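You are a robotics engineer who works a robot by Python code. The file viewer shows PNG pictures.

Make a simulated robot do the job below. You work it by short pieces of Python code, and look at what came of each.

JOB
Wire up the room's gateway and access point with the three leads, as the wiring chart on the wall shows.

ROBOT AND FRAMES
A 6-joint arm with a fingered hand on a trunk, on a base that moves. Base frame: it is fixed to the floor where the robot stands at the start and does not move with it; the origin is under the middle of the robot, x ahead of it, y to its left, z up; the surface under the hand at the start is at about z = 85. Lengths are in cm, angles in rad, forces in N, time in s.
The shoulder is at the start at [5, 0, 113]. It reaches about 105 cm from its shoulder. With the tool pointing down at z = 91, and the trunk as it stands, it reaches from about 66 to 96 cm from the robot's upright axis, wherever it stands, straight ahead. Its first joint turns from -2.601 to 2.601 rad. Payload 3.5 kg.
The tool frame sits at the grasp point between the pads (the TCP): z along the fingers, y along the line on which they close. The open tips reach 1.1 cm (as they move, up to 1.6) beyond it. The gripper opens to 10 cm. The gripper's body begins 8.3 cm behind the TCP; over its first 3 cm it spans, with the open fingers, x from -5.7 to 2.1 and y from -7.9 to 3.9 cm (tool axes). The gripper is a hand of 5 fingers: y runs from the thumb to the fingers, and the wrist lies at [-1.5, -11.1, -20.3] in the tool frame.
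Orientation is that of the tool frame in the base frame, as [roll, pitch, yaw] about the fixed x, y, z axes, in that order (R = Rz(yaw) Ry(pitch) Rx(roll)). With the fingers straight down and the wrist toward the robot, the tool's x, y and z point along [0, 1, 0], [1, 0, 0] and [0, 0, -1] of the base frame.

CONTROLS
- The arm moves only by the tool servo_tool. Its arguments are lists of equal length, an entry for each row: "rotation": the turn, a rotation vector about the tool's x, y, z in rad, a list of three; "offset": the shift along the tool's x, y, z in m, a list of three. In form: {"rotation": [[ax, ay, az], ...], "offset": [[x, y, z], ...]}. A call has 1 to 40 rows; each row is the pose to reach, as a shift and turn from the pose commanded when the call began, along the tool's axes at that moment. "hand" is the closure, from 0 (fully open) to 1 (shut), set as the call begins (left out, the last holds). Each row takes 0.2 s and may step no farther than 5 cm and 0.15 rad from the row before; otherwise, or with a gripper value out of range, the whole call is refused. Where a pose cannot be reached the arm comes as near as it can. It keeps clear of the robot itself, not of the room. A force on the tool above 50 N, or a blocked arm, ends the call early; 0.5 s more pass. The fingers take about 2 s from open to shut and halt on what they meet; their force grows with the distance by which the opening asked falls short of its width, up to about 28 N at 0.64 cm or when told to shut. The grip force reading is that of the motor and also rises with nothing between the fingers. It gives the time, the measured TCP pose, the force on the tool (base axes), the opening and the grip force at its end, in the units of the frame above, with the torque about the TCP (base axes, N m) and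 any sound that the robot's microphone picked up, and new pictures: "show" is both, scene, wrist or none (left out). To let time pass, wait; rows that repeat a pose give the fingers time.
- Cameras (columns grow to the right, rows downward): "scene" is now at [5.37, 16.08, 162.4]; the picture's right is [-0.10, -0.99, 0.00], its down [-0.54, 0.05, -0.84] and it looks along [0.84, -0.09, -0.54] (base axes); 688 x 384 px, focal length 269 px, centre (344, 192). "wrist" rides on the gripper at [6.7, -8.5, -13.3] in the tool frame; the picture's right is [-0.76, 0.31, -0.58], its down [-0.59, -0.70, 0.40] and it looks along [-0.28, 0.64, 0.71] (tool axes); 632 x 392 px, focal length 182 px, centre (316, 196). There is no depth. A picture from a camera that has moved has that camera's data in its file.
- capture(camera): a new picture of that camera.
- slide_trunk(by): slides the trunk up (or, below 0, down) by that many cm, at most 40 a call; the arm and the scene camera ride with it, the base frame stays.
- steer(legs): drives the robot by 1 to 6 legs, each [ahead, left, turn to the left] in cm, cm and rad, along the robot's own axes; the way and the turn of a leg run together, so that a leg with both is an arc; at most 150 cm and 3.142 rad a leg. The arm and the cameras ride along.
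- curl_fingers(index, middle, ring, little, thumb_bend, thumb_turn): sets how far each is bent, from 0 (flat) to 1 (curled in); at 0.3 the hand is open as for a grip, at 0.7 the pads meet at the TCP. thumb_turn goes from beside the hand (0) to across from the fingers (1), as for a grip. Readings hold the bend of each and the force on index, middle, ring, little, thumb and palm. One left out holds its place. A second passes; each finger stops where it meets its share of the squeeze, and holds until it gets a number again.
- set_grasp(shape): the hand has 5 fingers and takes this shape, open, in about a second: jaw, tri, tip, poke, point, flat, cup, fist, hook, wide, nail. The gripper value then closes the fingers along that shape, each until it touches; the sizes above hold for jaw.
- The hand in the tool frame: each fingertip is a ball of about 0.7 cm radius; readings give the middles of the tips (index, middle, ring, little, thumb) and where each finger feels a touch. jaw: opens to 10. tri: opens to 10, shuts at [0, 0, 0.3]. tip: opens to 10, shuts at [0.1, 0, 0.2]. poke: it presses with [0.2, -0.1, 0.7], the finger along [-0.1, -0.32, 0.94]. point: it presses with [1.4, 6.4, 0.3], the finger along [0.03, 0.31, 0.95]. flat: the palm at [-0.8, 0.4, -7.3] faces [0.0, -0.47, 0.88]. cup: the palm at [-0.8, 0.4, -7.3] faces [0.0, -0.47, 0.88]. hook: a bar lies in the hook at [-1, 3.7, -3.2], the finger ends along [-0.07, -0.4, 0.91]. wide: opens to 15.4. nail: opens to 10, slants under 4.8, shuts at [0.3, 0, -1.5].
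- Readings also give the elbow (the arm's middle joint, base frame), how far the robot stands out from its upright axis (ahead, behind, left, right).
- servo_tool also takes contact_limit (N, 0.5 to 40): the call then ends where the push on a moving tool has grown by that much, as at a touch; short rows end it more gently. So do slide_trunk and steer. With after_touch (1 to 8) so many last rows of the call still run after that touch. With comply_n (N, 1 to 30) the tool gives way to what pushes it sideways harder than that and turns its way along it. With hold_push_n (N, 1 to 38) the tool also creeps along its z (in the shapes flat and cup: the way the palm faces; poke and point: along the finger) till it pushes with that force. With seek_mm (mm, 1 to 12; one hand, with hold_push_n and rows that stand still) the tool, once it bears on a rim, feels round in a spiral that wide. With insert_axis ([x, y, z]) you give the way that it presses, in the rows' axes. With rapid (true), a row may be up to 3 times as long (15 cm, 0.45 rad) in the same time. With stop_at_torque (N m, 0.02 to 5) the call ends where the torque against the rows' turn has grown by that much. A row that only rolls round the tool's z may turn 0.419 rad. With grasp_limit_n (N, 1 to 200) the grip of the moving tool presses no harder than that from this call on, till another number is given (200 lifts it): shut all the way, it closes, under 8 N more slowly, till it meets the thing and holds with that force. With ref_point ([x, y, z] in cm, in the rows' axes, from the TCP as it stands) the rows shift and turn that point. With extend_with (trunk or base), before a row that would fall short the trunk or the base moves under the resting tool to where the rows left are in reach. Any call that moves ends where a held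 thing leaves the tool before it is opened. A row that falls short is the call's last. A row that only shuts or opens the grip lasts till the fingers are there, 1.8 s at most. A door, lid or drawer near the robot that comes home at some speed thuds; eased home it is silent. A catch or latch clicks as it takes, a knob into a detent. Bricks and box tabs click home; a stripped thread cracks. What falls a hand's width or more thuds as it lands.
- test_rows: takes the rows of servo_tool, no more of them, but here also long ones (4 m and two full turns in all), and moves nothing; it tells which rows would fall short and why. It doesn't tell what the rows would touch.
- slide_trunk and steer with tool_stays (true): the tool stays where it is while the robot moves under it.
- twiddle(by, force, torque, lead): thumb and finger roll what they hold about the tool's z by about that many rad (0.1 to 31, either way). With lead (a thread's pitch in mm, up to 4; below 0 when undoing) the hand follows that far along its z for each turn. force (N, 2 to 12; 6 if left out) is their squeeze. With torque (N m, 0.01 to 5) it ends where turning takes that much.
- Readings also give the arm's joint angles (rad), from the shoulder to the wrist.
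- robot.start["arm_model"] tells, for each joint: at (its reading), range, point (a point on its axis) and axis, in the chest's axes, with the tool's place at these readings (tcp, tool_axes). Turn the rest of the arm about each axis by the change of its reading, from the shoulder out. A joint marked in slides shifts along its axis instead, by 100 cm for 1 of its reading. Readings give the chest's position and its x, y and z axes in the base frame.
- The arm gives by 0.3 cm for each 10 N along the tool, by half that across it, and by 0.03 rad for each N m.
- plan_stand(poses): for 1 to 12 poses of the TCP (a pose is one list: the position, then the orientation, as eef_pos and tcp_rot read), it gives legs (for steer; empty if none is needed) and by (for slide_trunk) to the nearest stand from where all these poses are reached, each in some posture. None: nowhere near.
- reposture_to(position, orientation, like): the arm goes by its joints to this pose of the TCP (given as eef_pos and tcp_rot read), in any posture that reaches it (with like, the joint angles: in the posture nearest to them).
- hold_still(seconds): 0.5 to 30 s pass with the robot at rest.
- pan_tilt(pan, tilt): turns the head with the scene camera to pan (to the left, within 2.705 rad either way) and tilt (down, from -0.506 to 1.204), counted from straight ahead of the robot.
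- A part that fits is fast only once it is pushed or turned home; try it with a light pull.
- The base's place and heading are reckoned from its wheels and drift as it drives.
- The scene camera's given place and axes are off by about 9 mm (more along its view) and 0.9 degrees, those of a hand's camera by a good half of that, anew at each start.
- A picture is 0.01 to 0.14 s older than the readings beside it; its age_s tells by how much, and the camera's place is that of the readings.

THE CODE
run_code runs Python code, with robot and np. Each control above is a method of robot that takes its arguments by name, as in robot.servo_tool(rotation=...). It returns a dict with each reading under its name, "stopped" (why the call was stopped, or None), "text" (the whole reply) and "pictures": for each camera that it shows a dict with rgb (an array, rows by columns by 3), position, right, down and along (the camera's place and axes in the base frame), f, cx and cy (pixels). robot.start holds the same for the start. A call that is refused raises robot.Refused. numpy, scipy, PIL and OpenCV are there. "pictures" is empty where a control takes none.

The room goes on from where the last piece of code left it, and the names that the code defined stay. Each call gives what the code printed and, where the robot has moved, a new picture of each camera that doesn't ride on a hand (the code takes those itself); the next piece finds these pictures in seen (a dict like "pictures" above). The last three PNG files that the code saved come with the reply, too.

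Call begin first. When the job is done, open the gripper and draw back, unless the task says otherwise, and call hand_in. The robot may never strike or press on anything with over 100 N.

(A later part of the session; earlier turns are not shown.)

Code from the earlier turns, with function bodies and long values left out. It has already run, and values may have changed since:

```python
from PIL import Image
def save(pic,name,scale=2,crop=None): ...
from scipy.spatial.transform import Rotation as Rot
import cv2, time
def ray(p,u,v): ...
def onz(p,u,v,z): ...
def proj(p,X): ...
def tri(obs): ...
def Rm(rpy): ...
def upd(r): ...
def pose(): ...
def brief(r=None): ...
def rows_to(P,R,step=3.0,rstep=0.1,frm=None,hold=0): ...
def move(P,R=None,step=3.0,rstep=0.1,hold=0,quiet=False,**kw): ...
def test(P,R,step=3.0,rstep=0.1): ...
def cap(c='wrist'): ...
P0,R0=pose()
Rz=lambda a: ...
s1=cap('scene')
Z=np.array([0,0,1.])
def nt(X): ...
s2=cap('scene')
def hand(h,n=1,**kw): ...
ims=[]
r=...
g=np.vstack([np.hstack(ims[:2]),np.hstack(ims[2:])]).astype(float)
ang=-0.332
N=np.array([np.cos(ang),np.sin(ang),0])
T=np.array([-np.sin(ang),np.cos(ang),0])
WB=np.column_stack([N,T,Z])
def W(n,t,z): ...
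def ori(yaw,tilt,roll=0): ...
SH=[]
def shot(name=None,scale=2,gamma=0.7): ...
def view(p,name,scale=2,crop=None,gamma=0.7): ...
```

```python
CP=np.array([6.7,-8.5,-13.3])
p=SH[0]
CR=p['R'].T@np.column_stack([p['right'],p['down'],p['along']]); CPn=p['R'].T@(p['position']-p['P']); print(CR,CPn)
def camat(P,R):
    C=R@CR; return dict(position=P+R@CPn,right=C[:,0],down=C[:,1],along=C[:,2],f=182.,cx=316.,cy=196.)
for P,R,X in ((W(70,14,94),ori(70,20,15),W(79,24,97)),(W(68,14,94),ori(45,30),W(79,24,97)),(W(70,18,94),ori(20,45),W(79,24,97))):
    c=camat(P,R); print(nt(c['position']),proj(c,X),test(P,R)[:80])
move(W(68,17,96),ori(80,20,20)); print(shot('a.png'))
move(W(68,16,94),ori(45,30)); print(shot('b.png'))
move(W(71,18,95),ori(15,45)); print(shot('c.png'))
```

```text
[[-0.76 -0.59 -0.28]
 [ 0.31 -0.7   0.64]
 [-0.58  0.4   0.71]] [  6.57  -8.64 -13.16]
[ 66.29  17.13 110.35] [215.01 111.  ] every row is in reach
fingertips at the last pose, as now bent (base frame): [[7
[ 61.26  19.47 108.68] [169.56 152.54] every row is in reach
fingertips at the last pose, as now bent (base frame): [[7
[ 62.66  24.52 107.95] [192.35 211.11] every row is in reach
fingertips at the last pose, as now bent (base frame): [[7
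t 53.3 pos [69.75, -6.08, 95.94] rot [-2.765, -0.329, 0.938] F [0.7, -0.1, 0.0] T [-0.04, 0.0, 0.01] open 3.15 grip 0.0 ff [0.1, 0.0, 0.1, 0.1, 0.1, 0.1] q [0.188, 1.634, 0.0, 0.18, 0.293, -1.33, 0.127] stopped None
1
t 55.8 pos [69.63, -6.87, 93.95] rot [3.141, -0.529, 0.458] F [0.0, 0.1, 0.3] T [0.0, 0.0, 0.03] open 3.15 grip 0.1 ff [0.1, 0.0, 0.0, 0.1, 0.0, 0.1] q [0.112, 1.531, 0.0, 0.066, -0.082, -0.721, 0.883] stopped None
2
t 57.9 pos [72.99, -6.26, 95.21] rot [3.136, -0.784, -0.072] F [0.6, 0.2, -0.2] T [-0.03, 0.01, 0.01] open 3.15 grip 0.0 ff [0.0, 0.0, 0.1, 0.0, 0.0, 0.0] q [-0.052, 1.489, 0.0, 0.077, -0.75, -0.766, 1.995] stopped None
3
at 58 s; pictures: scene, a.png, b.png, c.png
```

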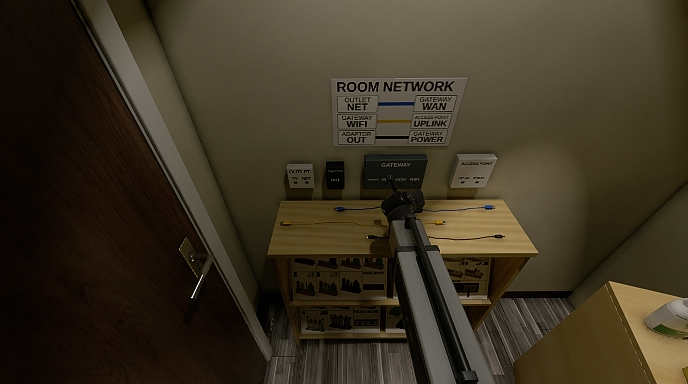

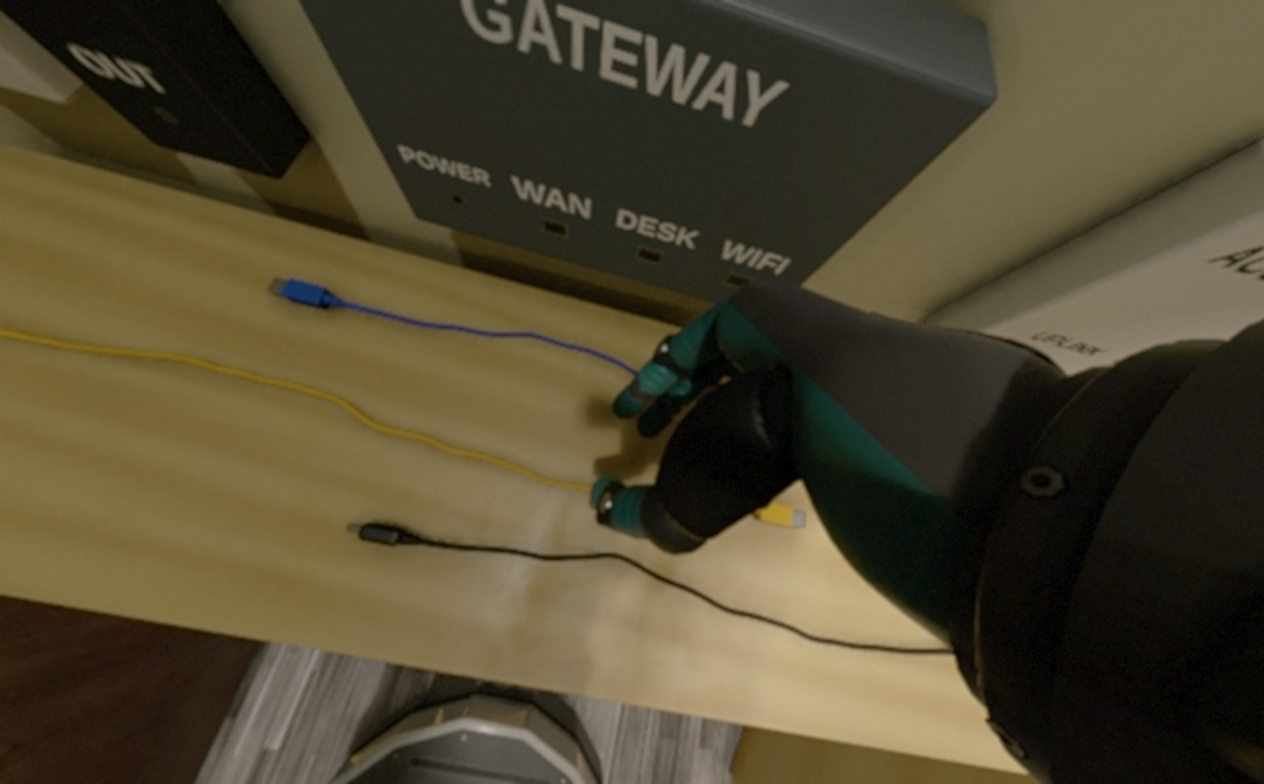

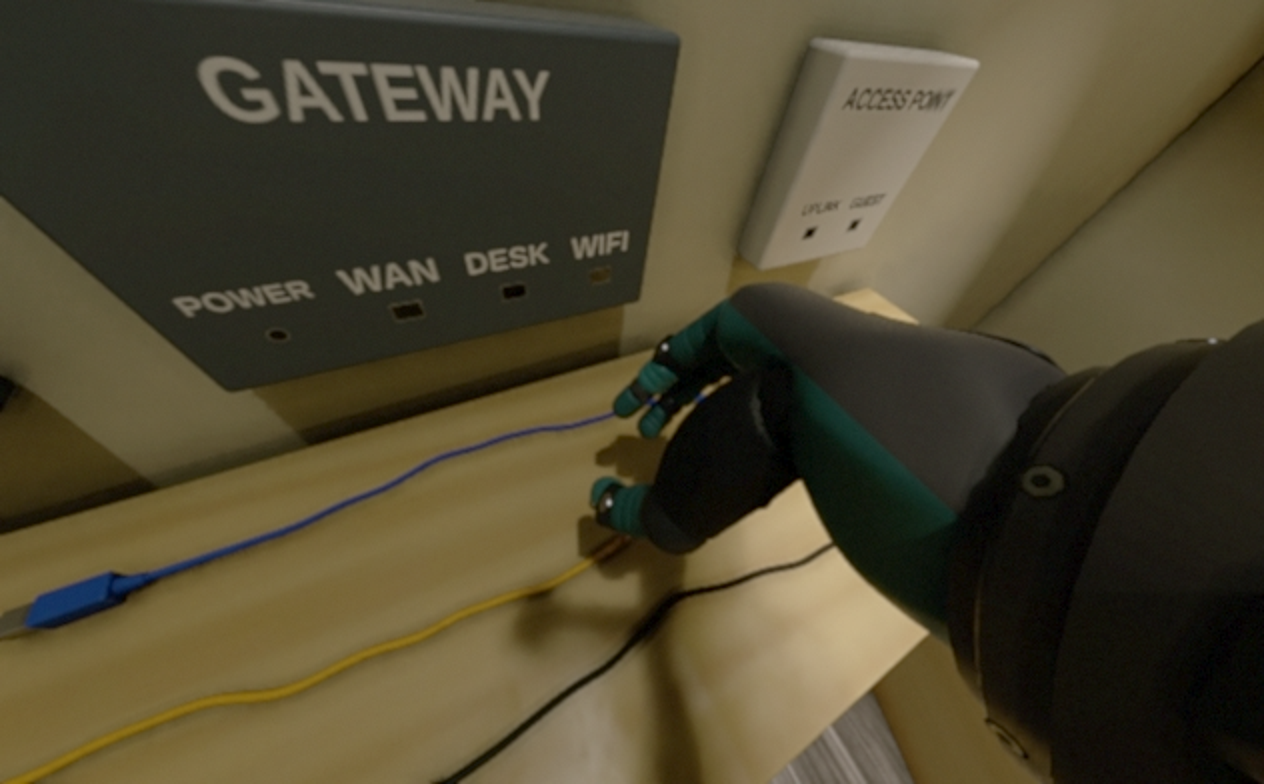

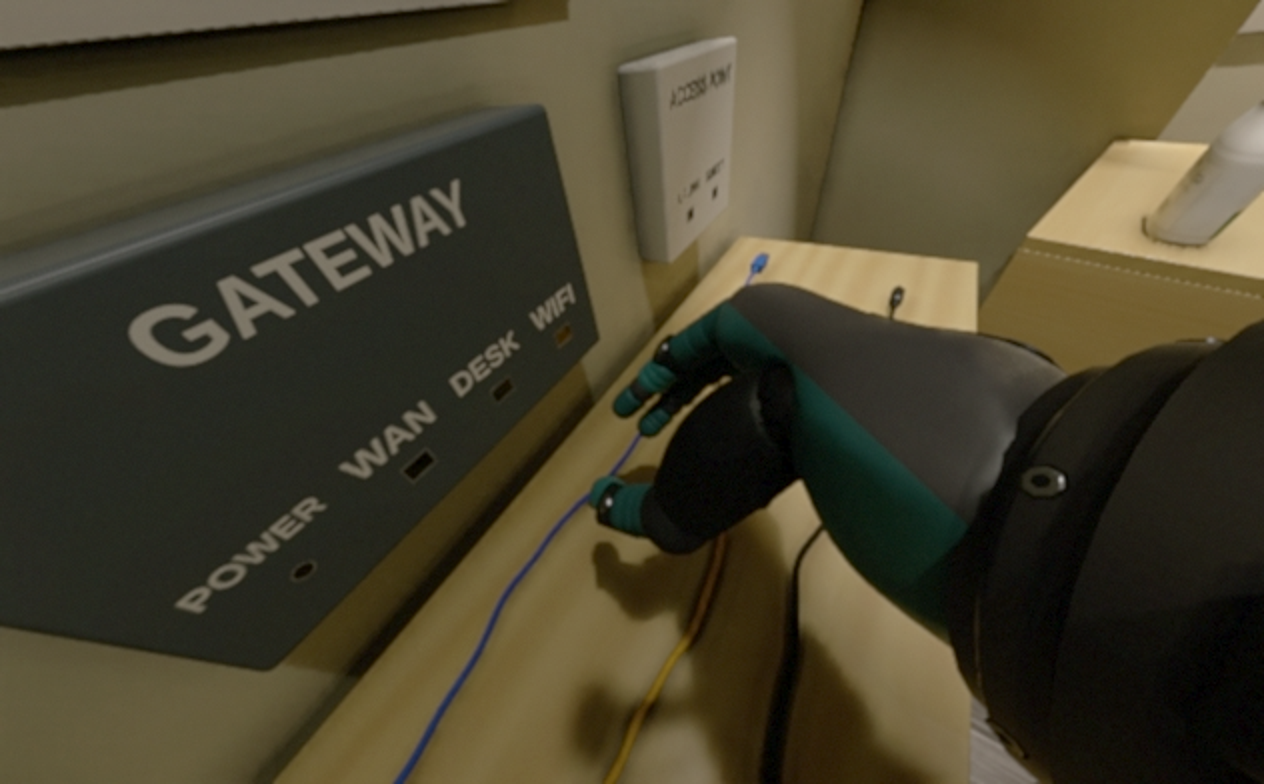

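```python
move(W(70,43,95),ori(15,45)); print(shot('a.png'))
move(W(68,42,94),ori(45,30)); print(shot('b.png'))
move(W(68,44,96),ori(80,20,20)); print(shot('c.png'))
```

```text
t 60.7 pos [80.06, 18.11, 95.09] rot [-3.138, -0.787, -0.078] F [0.0, 0.3, 0.1] T [0.01, 0.03, 0.03] open 3.17 grip 0.1 ff [0.0, 0.0, 0.0, 0.0, 0.0, 0.0] q [-0.475, 1.494, 0.0, 0.131, -0.925, -1.086, 2.344] stopped None
4
t 62.7 pos [78.12, 17.47, 93.94] rot [-3.139, -0.523, 0.456] F [0.1, -0.6, 0.2] T [-0.02, 0.01, -0.01] open 3.17 grip 0.1 ff [0.1, 0.1, 0.0, 0.0, 0.0, 0.1] q [-0.349, 1.532, 0.0, 0.098, -0.506, -0.871, 1.504] stopped None
5
t 65.2 pos [78.65, 19.38, 96.13] rot [-2.772, -0.329, 0.941] F [-0.4, 0.3, 0.3] T [-0.01, -0.03, 0.04] open 3.17 grip 0.1 ff [0.0, 0.0, 0.0, 0.0, 0.0, 0.1] q [-0.22, 1.635, 0.0, 0.183, 0.148, -1.234, 0.541] stopped None
6
at 66 s; pictures: scene, a.png, b.png, c.png
```

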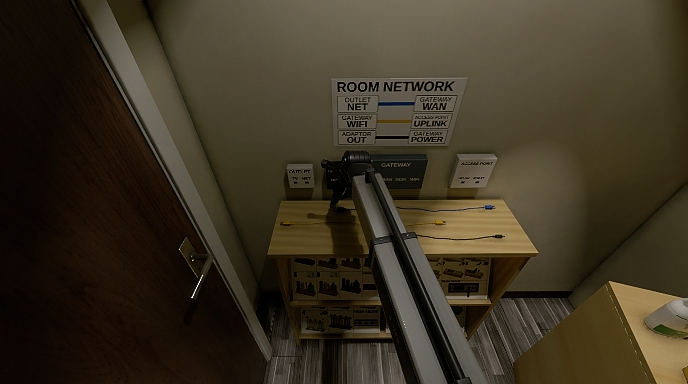

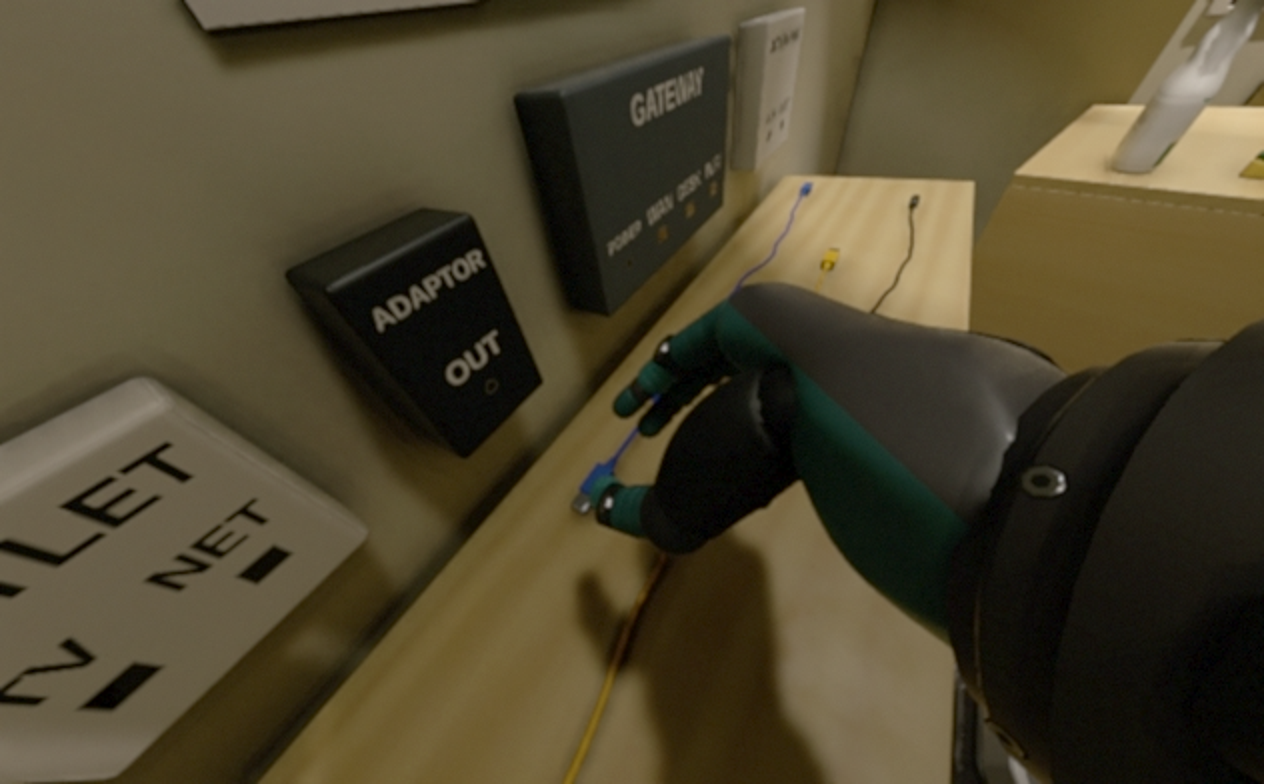

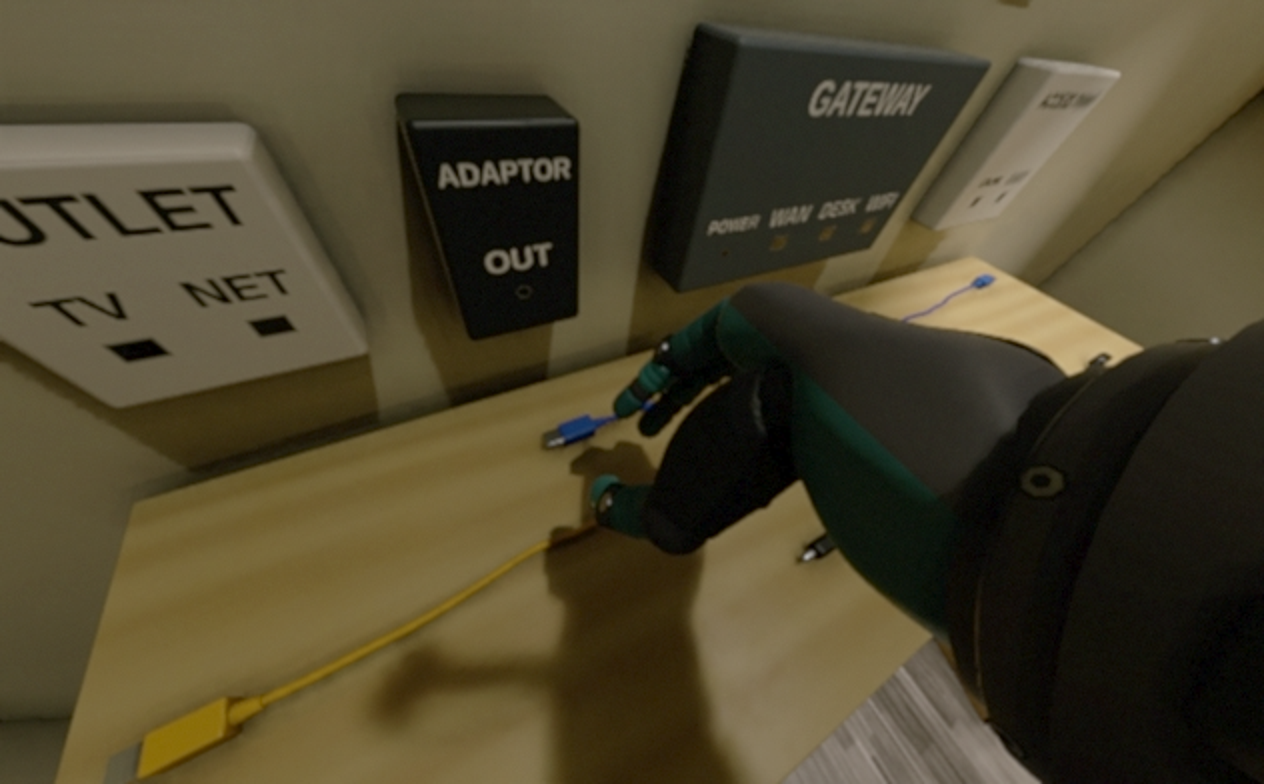

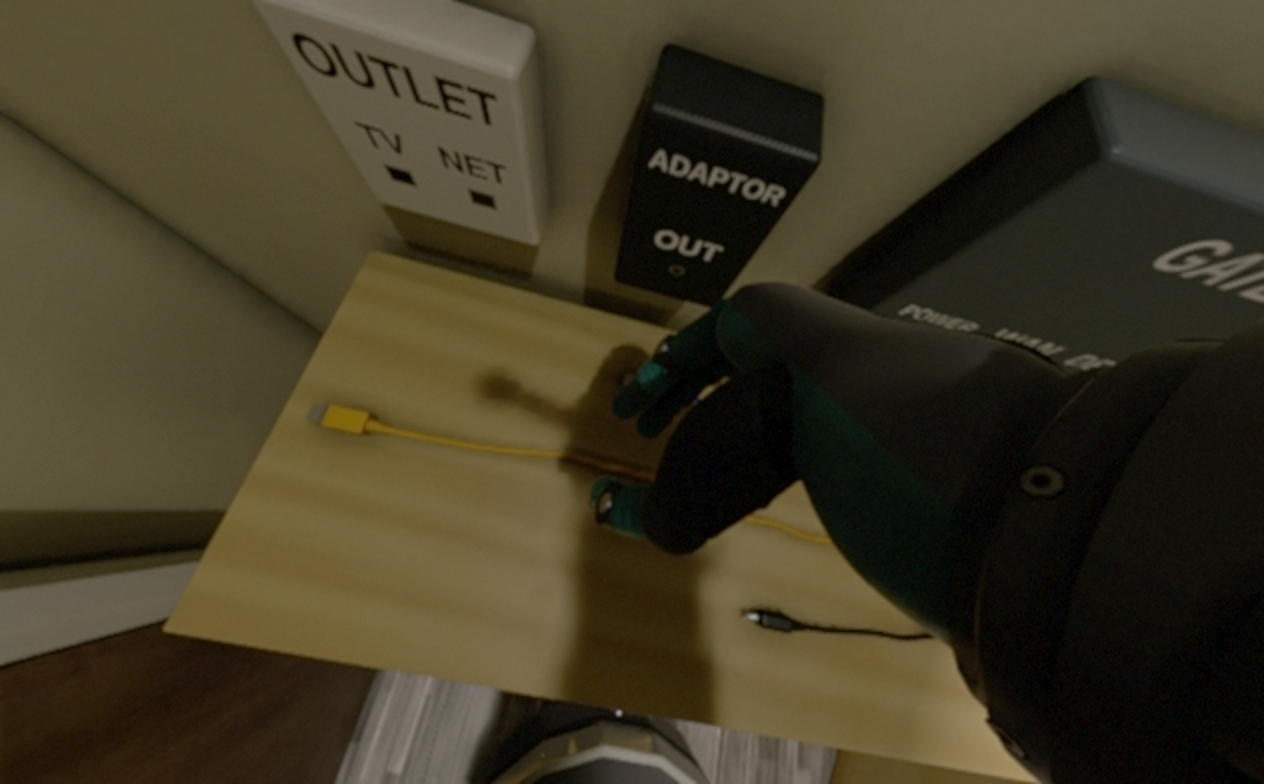

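```python
move(W(68,15,98),ori(80,20,20)); 
move(W(68,-16,96),ori(80,20,20)); print(shot('a.png'))
move(W(68,-17,94),ori(45,30)); print(shot('b.png'))
move(W(71,-12,95),ori(10,40)); print(shot('c.png'))
```

```text
t 68.0 pos [69.17, -8.17, 98.07] rot [-2.775, -0.328, 0.94] F [-1.1, 0.0, -0.8] T [-0.02, 0.01, 0.0] open 3.17 grip 0.1 ff [0.0, 0.1, 0.0, 0.0, 0.0, 0.0] q [0.222, 1.663, 0.0, 0.185, 0.3, -1.36, 0.101] stopped None
t 71.2 pos [59.18, -37.32, 95.81] rot [-2.773, -0.328, 0.94] F [-0.3, -0.4, -0.4] T [-0.04, 0.0, 0.0] open 3.17 grip 0.1 ff [0.0, 0.1, 0.1, 0.0, 0.0, 0.1] q [0.607, 1.623, 0.0, 0.312, 0.389, -1.454, -0.281] stopped None
7
t 73.7 pos [58.83, -38.23, 94.13] rot [3.14, -0.521, 0.461] F [-0.2, -0.6, -0.2] T [-0.02, 0.0, 0.02] open 3.17 grip 0.1 ff [0.0, 0.1, 0.1, 0.0, 0.0, 0.1] q [0.623, 1.541, 0.0, 0.188, 0.421, -0.831, 0.159] stopped None
8
t 76.2 pos [63.1, -34.49, 95.09] rot [-3.138, -0.699, -0.164] F [0.0, -0.4, 0.3] T [-0.02, 0.01, 0.04] open 3.17 grip 0.1 ff [0.0, 0.0, 0.0, 0.1, 0.0, 0.0] q [0.415, 1.518, 0.0, 0.147, -0.358, -0.66, 1.41] stopped None
9
at 77 s; pictures: scene, a.png, b.png, c.png
```

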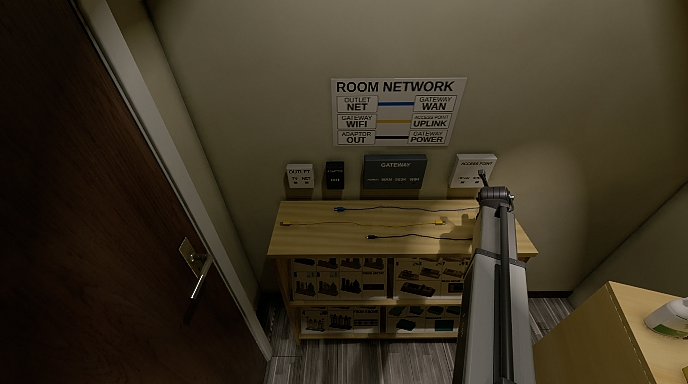

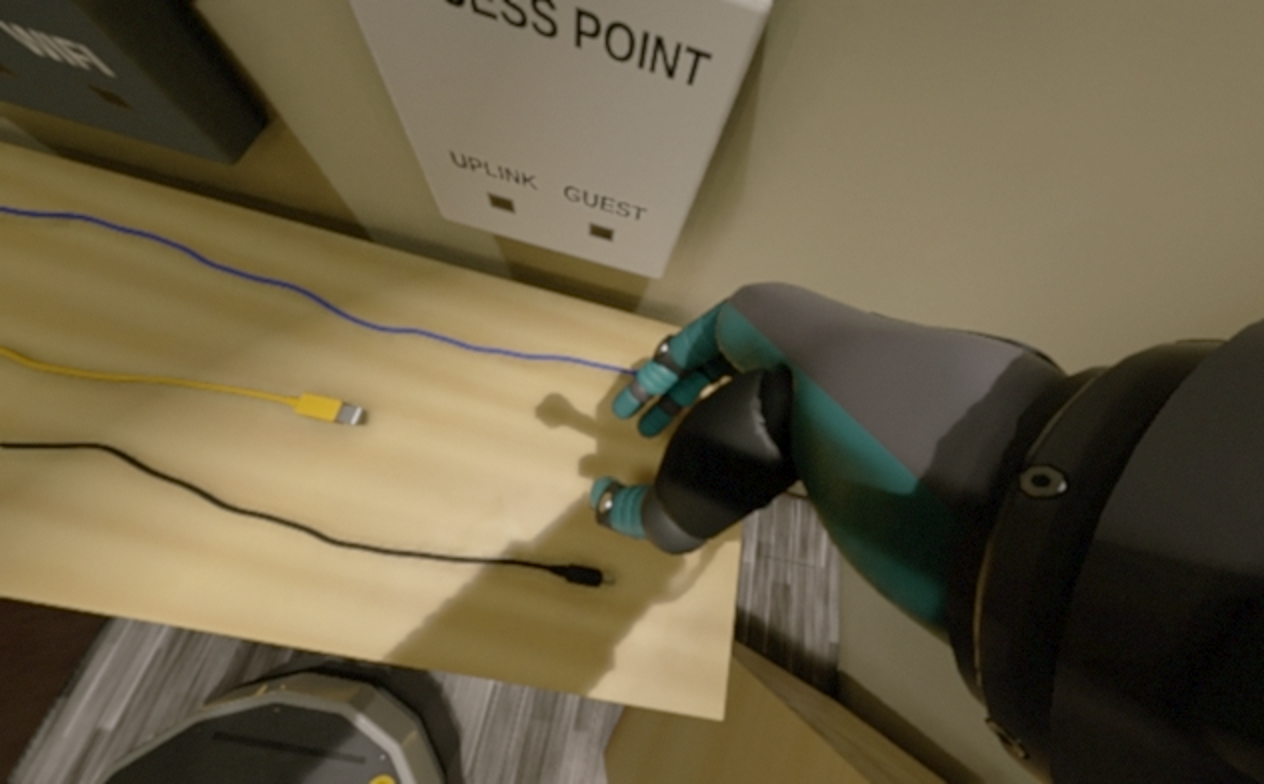

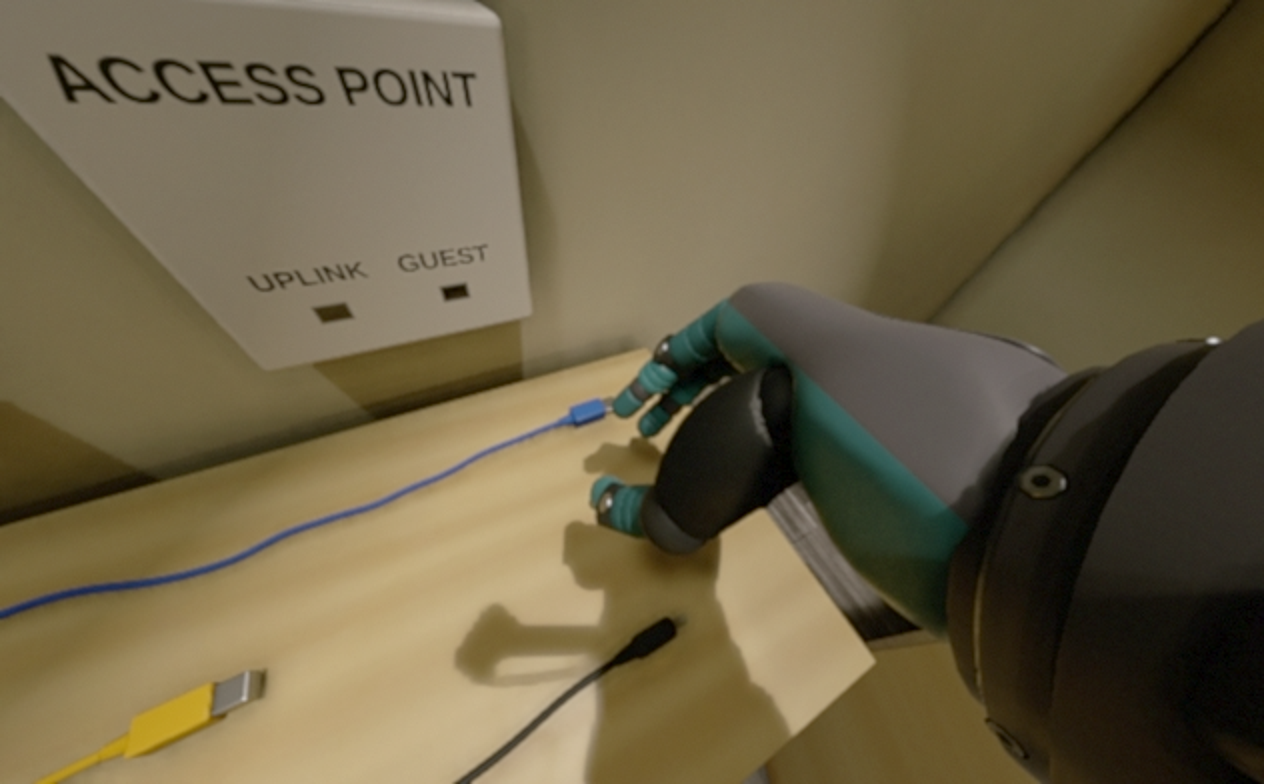

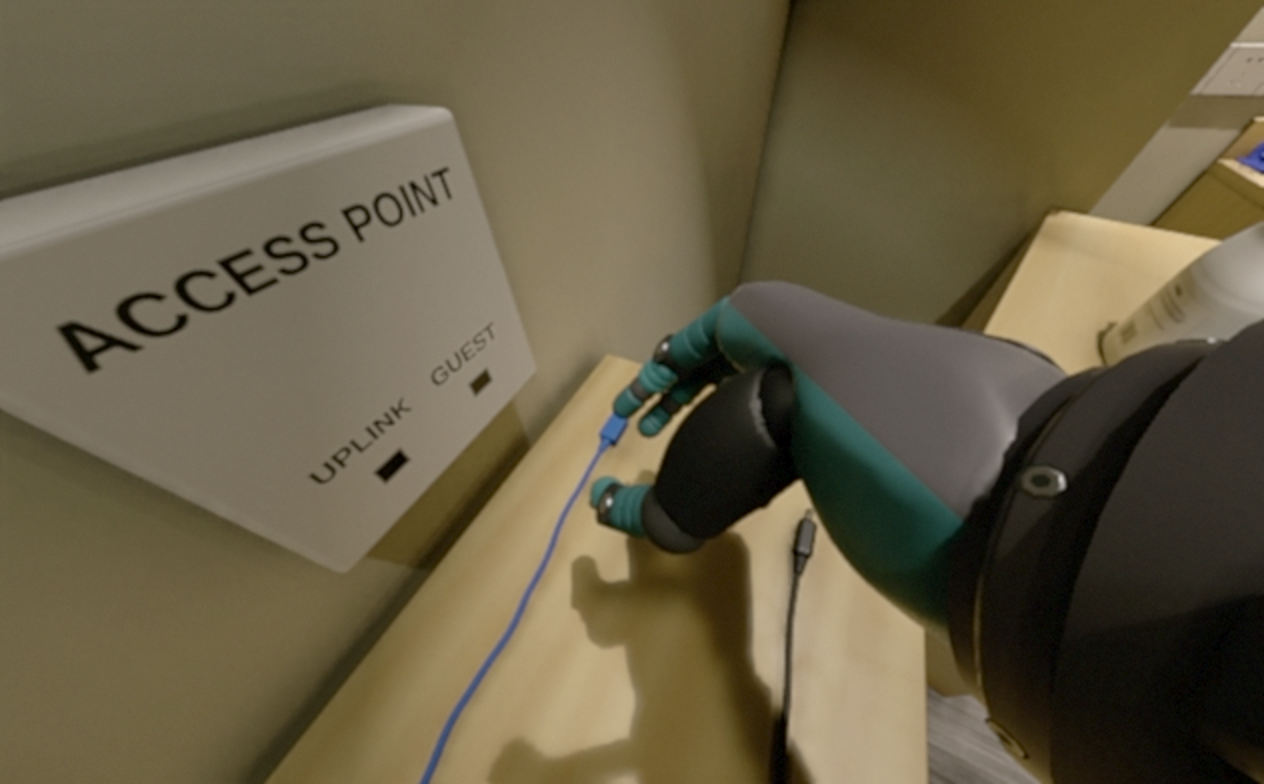

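```python
from scipy.optimize import least_squares
O={0:dict(POWER=(519,195),WAN=(574,241),DESK=(623,283),WIFI=(667,321),OUT=(335,41),FR=(768,689)),
1:dict(POWER=(457,199),WAN=(555,229),DESK=(650,255),WIFI=(738,280),OUT=(165,116)),
2:dict(POWER=(278,335),WAN=(408,311),DESK=(514,291),WIFI=(600,275),UPLINK=(810,232),GUEST=(854,225),BR=(869,289)),
3:dict(POWER=(303,571),WAN=(419,465),DESK=(502,390),WIFI=(563,335),UPLINK=(691,214),GUEST=(715,192),BR=(738,237),FR=(977,262)),
4:dict(NET=(264,564),TV=(120,687),OUT=(491,386),POWER=(630,262),WAN=(663,233),DESK=(690,210),WIFI=(713,190),BR=(786,177),FR=(974,181)),
5:dict(NET=(272,326),TV=(137,351),OUT=(524,292),POWER=(725,254),WAN=(779,242),DESK=(827,233),WIFI=(868,227),BL=(134,501),BR=(974,257)),
6:dict(NET=(483,199),TV=(401,176),OUT=(677,270),BL=(371,252),FL=(164,630)),
7:dict(UPLINK=(502,203),GUEST=(601,232),WIFI=(110,98),FR=(723,719)),
8:dict(UPLINK=(333,313),GUEST=(455,292),BR=(646,348),FR=(875,661)),
9:dict(UPLINK=(392,466),GUEST=(481,382),BR=(608,355))}
del O[6]['FL']
def camc(p,x):
    C=np.column_stack([p['right'],p['down'],p['along']])
    return p['position']+C@x[:3], C@Rot.from_rotvec(x[3:6]).as_matrix()
def pj(p,X,x):
    c,C=camc(p,x); d=C.T@(X-c); a=d[:2]/d[2]; r2=a@a
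    return np.array([316,196])+(182+x[6])*a*(1+x[7]*r2)
def BA(O,free_f=False):
    names=sorted({k for o in O.values() for k in o})
    X0=[tri([(SH[i],o[k][0]/2,o[k][1]/2) for i,o in O.items() if k in o])[0] for k in names]
    def res(v):
        x=v[:8];X=dict(zip(names,v[8:].reshape(-1,3)))
        r=[pj(SH[i],X[k],x)-(np.array(uv)+0.5)/2 for i,o in O.items() for k,uv in o.items()]
        pr=np.r_[x[:3]/0.6,x[3:6]/0.012,x[6]/(5 if free_f else 1e-3),x[7]/(0.1 if free_f else 1e-6)]*0.5
        return np.r_[np.ravel(r),pr]
    s=least_squares(res,np.r_[np.zeros(8),np.ravel(X0)],loss='soft_l1')
    x=s.x[:8];X=dict(zip(names,s.x[8:].reshape(-1,3)))
    print('x',np.round(x,4).tolist(),'rms',np.sqrt(np.mean(s.fun[:-8]**2)))
    for k in names: print(k,nt(X[k]))
    return x,X,s
x,X,s_=BA(O); x2,X2,s2_=BA(O,True)
for i,o in O.items(): print(i,{k:np.round(pj(SH[i],X2[k],x2)-(np.array(uv)+.5)/2,1).tolist() for k,uv in o.items()})
```

```text
x [0.1119, 0.4986, -0.2267, -0.0049, 0.0015, 0.0053, -0.0, -0.0] rms 0.4380734334624173
BL [79.78 65.95 85.99]
BR [ 81.7  -27.03  84.84]
DESK [78.74 18.21 95.87]
FR [ 54.42 -27.16  85.11]
GUEST [ 79.46 -11.84  95.99]
NET [79.25 54.72 95.88]
OUT [78.36 43.4  95.88]
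POWER [78.57 28.93 95.88]
TV [79.1  59.08 95.94]
UPLINK [79.41 -6.26 95.99]
WAN [78.64 23.6  95.89]
WIFI [78.68 12.99 95.93]
x [0.1251, 0.484, -0.1311, -0.0057, 0.001, 0.0049, -0.5925, -0.0016] rms 0.4347312116961328
BL [79.76 65.98 86.  ]
BR [ 81.66 -26.97  84.9 ]
DESK [78.74 18.21 95.87]
FR [ 54.41 -27.14  85.17]
GUEST [ 79.45 -11.85  95.99]
NET [79.24 54.71 95.87]
OUT [78.33 43.4  95.89]
POWER [78.57 28.92 95.87]
TV [79.1  59.09 95.93]
UPLINK [79.41 -6.27 95.98]
WAN [78.64 23.59 95.88]
WIFI [78.66 13.01 95.95]
0 {'POWER': [0.2, -0.2], 'WAN': [-0.1, 0.0], 'DESK': [0.2, 0.0], 'WIFI': [-0.2, 0.0], 'OUT': [0.9, -0.6], 'FR': [0.3, 0.2]}
1 {'POWER': [-0.1, 0.7], 'WAN': [-0.1, -0.3], 'DESK': [-0.3, 0.1], 'WIFI': [-0.5, 0.8], 'OUT': [-0.2, 0.7]}
2 {'POWER': [-0.7, 0.2], 'WAN': [-0.4, 0.1], 'DESK': [-0.3, 0.2], 'WIFI': [-0.6, 0.5], 'UPLINK': [0.5, 0.4], 'GUEST': [0.6, 0.0], 'BR': [-0.1, -0.1]}
3 {'POWER': [0.4, -0.4], 'WAN': [0.6, -0.2], 'DESK': [0.4, -0.4], 'WIFI': [0.5, -0.2], 'UPLINK': [0.1, 0.0], 'GUEST': [0.3, 0.3], 'BR': [1.4, 0.0], 'FR': [-0.5, 0.1]}
4 {'NET': [-0.4, -0.0], 'TV': [-0.3, 0.1], 'OUT': [-0.0, -0.4], 'POWER': [-0.4, 0.2], 'WAN': [-0.3, -0.1], 'DESK': [-0.1, -0.8], 'WIFI': [0.4, -1.1], 'BR': [0.0, -0.7], 'FR': [-0.5, -0.3]}
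5 {'NET': [0.2, -0.0], 'TV': [0.4, -0.3], 'OUT': [-0.1, -0.2], 'POWER': [-0.1, -0.6], 'WAN': [0.0, 0.2], 'DESK': [-0.6, 0.1], 'WIFI': [-0.3, -0.7], 'BL': [-0.1, 0.0], 'BR': [-0.9, -0.2]}
6 {'NET': [0.1, 0.4], 'TV': [0.0, 0.5], 'OUT': [-0.4, 0.3], 'BL': [0.2, 0.0]}
7 {'UPLINK': [0.3, -1.2], 'GUEST': [0.7, -0.9], 'WIFI': [0.4, -0.8], 'FR': [0.4, -0.2]}
8 {'UPLINK': [0.1, 0.5], 'GUEST': [-0.1, 0.6], 'BR': [0.1, 0.4], 'FR': [-0.0, 0.9]}
9 {'UPLINK': [-0.1, 0.2], 'GUEST': [-0.2, 0.3], 'BR': [-0.4, -0.1]}
at 77 s; pictures: none, as the robot has not moved
```

```python
XC=x.copy(); PORT={k:nt(v) for k,v in X.items()}
def cc(p):
    c,C=camc(p,XC); q=dict(p); q.update(position=c,right=C[:,0],down=C[:,1],along=C[:,2]); return q
def triw(obs):
    "obs: (shot, u2, v2) in 2x picture coordinates"
    Xx,e=tri([(cc(SH[i]),(u+.5)/2,(v+.5)/2) for i,u,v in obs]); return nt(Xx),e
def rect(p,o,ex,ey,w,h,ppc=60,gamma=0.7,grid=1.0,cal=True):
    "view of plane through o (base frame), ex right, ey up; w,h in cm"
    q=cc(p) if cal else p
    a=(np.arange(int(w*ppc))+.5)/ppc-w/2; b=h/2-(np.arange(int(h*ppc))+.5)/ppc
    A,B=np.meshgrid(a,b); D=o+A[...,None]*ex+B[...,None]*ey-q['position']
    z=D@q['along']; u=q['cx']+q['f']*(D@q['right'])/z-.5; v=q['cy']+q['f']*(D@q['down'])/z-.5
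    im=cv2.remap(q['rgb'],u.astype('f4'),v.astype('f4'),cv2.INTER_CUBIC)
    im=(255*(im/255.)**gamma).astype('uint8')
    if grid:
        ov=im.copy()
        for g in np.arange(-np.floor(w/2/grid),np.floor(w/2/grid)+1)*grid:
            c=int((g+w/2)*ppc); cv2.line(ov,(c,0),(c,im.shape[0]),(255,0,0) if g==0 else (255,255,255),1)
        for g in np.arange(-np.floor(h/2/grid),np.floor(h/2/grid)+1)*grid:
            c=int((h/2-g)*ppc); cv2.line(ov,(0,c),(im.shape[1],c),(255,0,0) if g==0 else (255,255,255),1)
        im=cv2.addWeighted(ov,0.4,im,0.6,0)
    return im
def sheet(rows,name):
    Wd=max(sum(i.shape[1]+4 for i in r) for r in rows); out=[]
    for r in rows:
        H=max(i.shape[0] for i in r)+4; c=np.zeros((H,Wd,3),'uint8'); x0=0
        for i in r: c[:i.shape[0],x0:x0+i.shape[1]]=i; x0+=i.shape[1]+4
        out.append(c)
    Image.fromarray(np.vstack(out)).save(name)
pr=lambda i,k:rect(SH[i],X[k],-T,Z,3,3,100,0.55,0.5)
sheet([[pr(2,'POWER'),pr(3,'POWER'),pr(2,'WAN'),pr(3,'WAN')],[pr(4,'NET'),pr(5,'NET'),pr(6,'NET'),pr(5,'OUT')],[pr(8,'UPLINK'),pr(9,'UPLINK'),pr(2,'WIFI'),pr(4,'OUT')]],'ports.png')
tp=lambda i,n,t,z=86.2:rect(SH[i],W(n,t,z),-T,N,8,4,60)
sheet([[tp(7,69,2),tp(8,69,2)],[tp(1,76.5,40),tp(2,76.5,40)],[tp(5,76.5,40),tp(6,69,61)],[tp(1,62,29),tp(6,62,29)]],'plugs.png')
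print('gw top right front',triw([(1,996,97),(2,680,38),(3,545,106),(4,731,36),(5,990,63)]))
print('gw bottom left front',triw([(1,418,215),(2,230,390),(3,270,670),(4,609,314),(5,681,291)]))
print('gw top left wall',triw([(4,515,97),(5,698,25),(6,1090,77)]))
print('adaptor top left wall',triw([(4,286,273),(5,396,96),(6,667,44)]))
print('outlet top right',triw([(4,152,378),(5,248,124),(6,535,30)]))
print('AP top right',triw([(2,979,62),(3,736,38),(9,450,110),(5,1119,72)]))
```

```text
gw top right front (array([ 78.98,   9.66, 106.71]), [array([0. , 0.9]), array([-0.3,  0.2]), array([-0. ,  0.4]), array([-0.4, -0.8]), array([0.3, 0.5])])
gw bottom left front (array([78.71, 32.09, 93.26]), [array([-0.3,  1.2]), array([-0.7, -0.1]), array([ 0.5, -2.2]), array([ 0.6, -0.4]), array([-1.1, -0.1])])
gw top left wall (array([ 82.63,  31.92, 106.65]), [array([-0.5, -0.7]), array([0. , 0.7]), array([-0.2,  0.5])])
adaptor top left wall (array([ 82.39,  46.73, 103.63]), [array([-1.3, -0.3]), array([0.5, 0.2]), array([0. , 0.8])])
outlet top right (array([ 82.24,  52.08, 102.65]), [array([-4.4, -1.2]), array([1.7, 1.5]), array([0.3, 1.5])])
AP top right (array([ 79.97, -16.12, 106.85]), [array([0.3, 0.1]), array([-0.6,  0. ]), array([-0.3, -0.8]), array([0.1, 0.5])])
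at 77 s; pictures: ports.png, plugs.png
```

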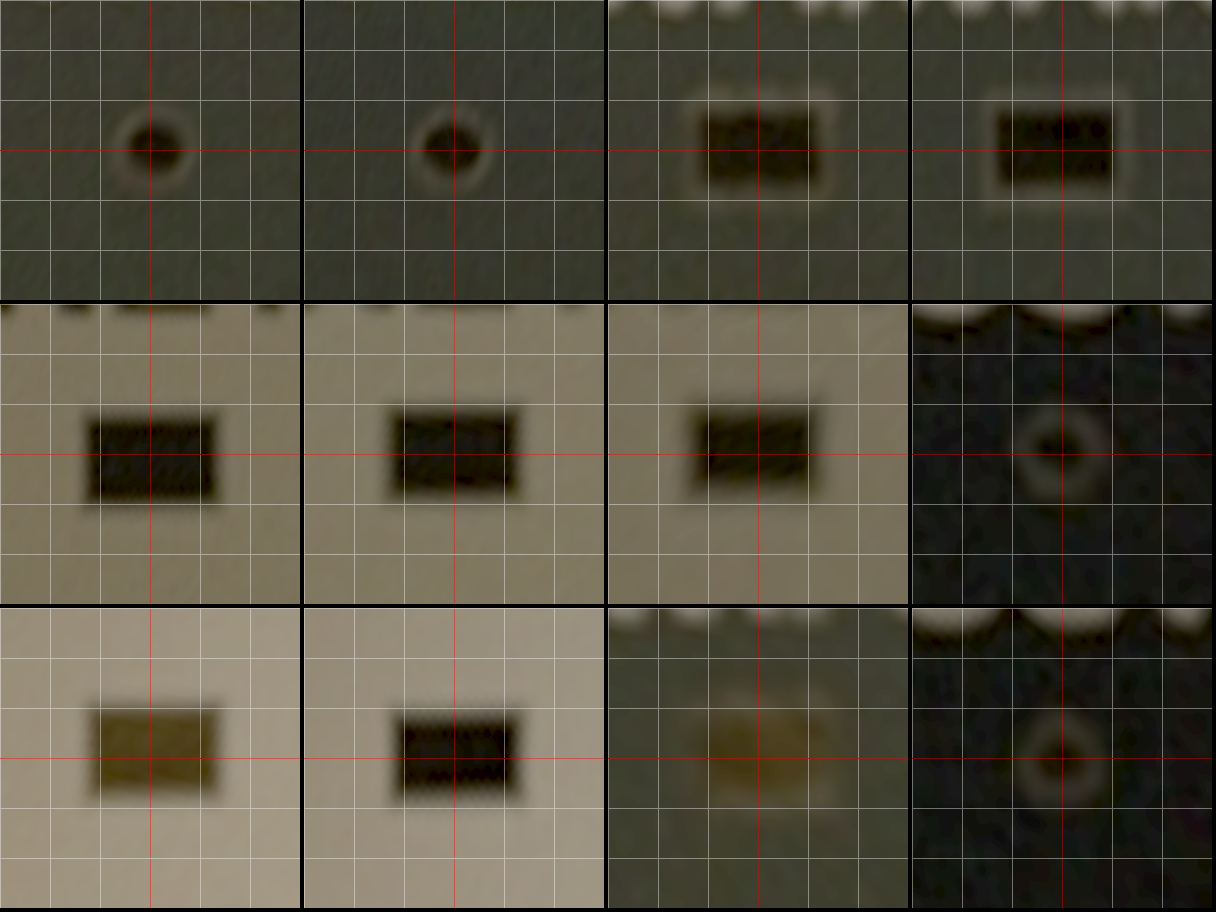

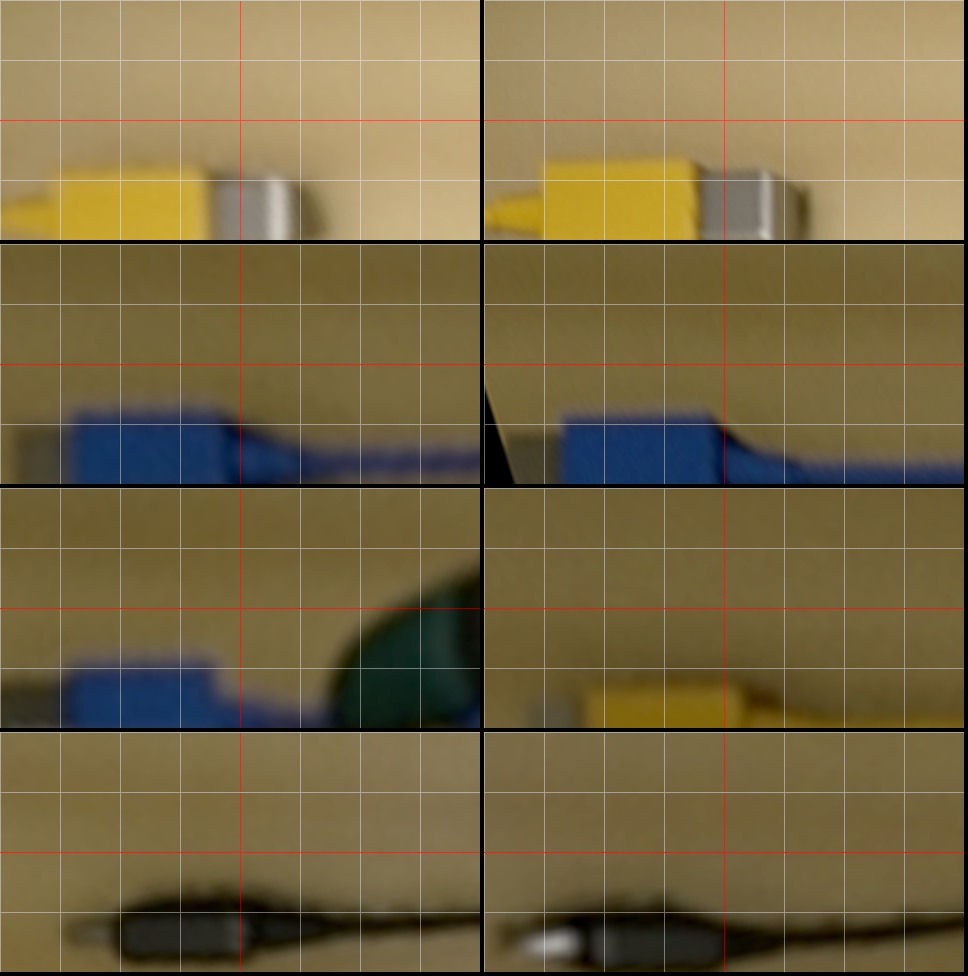

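```python
tp=lambda i,n,t,z=86.2:rect(SH[i],W(n,t,z),-T,N,8,3.4,75)
sheet([[tp(7,67.5,3.5),tp(8,67.5,3.5)],[tp(1,75,41.5),tp(2,75,41.5)],[tp(5,75,41.5),tp(6,67,62)],[tp(5,67,62),tp(8,75.5,-20)],[tp(1,60.6,30),tp(6,60.6,30)],[tp(7,60.6,-17),tp(8,60.6,-17)]],'plugs.png')
sheet([[np.array(view(SH[8],None,6,(40,320,150,392))),np.array(view(SH[2],None,6,(0,270,100,330)))],[np.array(view(SH[5],None,6,(40,330,150,392))),np.array(view(SH[8],None,8,(290,295,360,345)))]],'raw.png')
```

```text
at 77 s; pictures: plugs.png, raw.png
```

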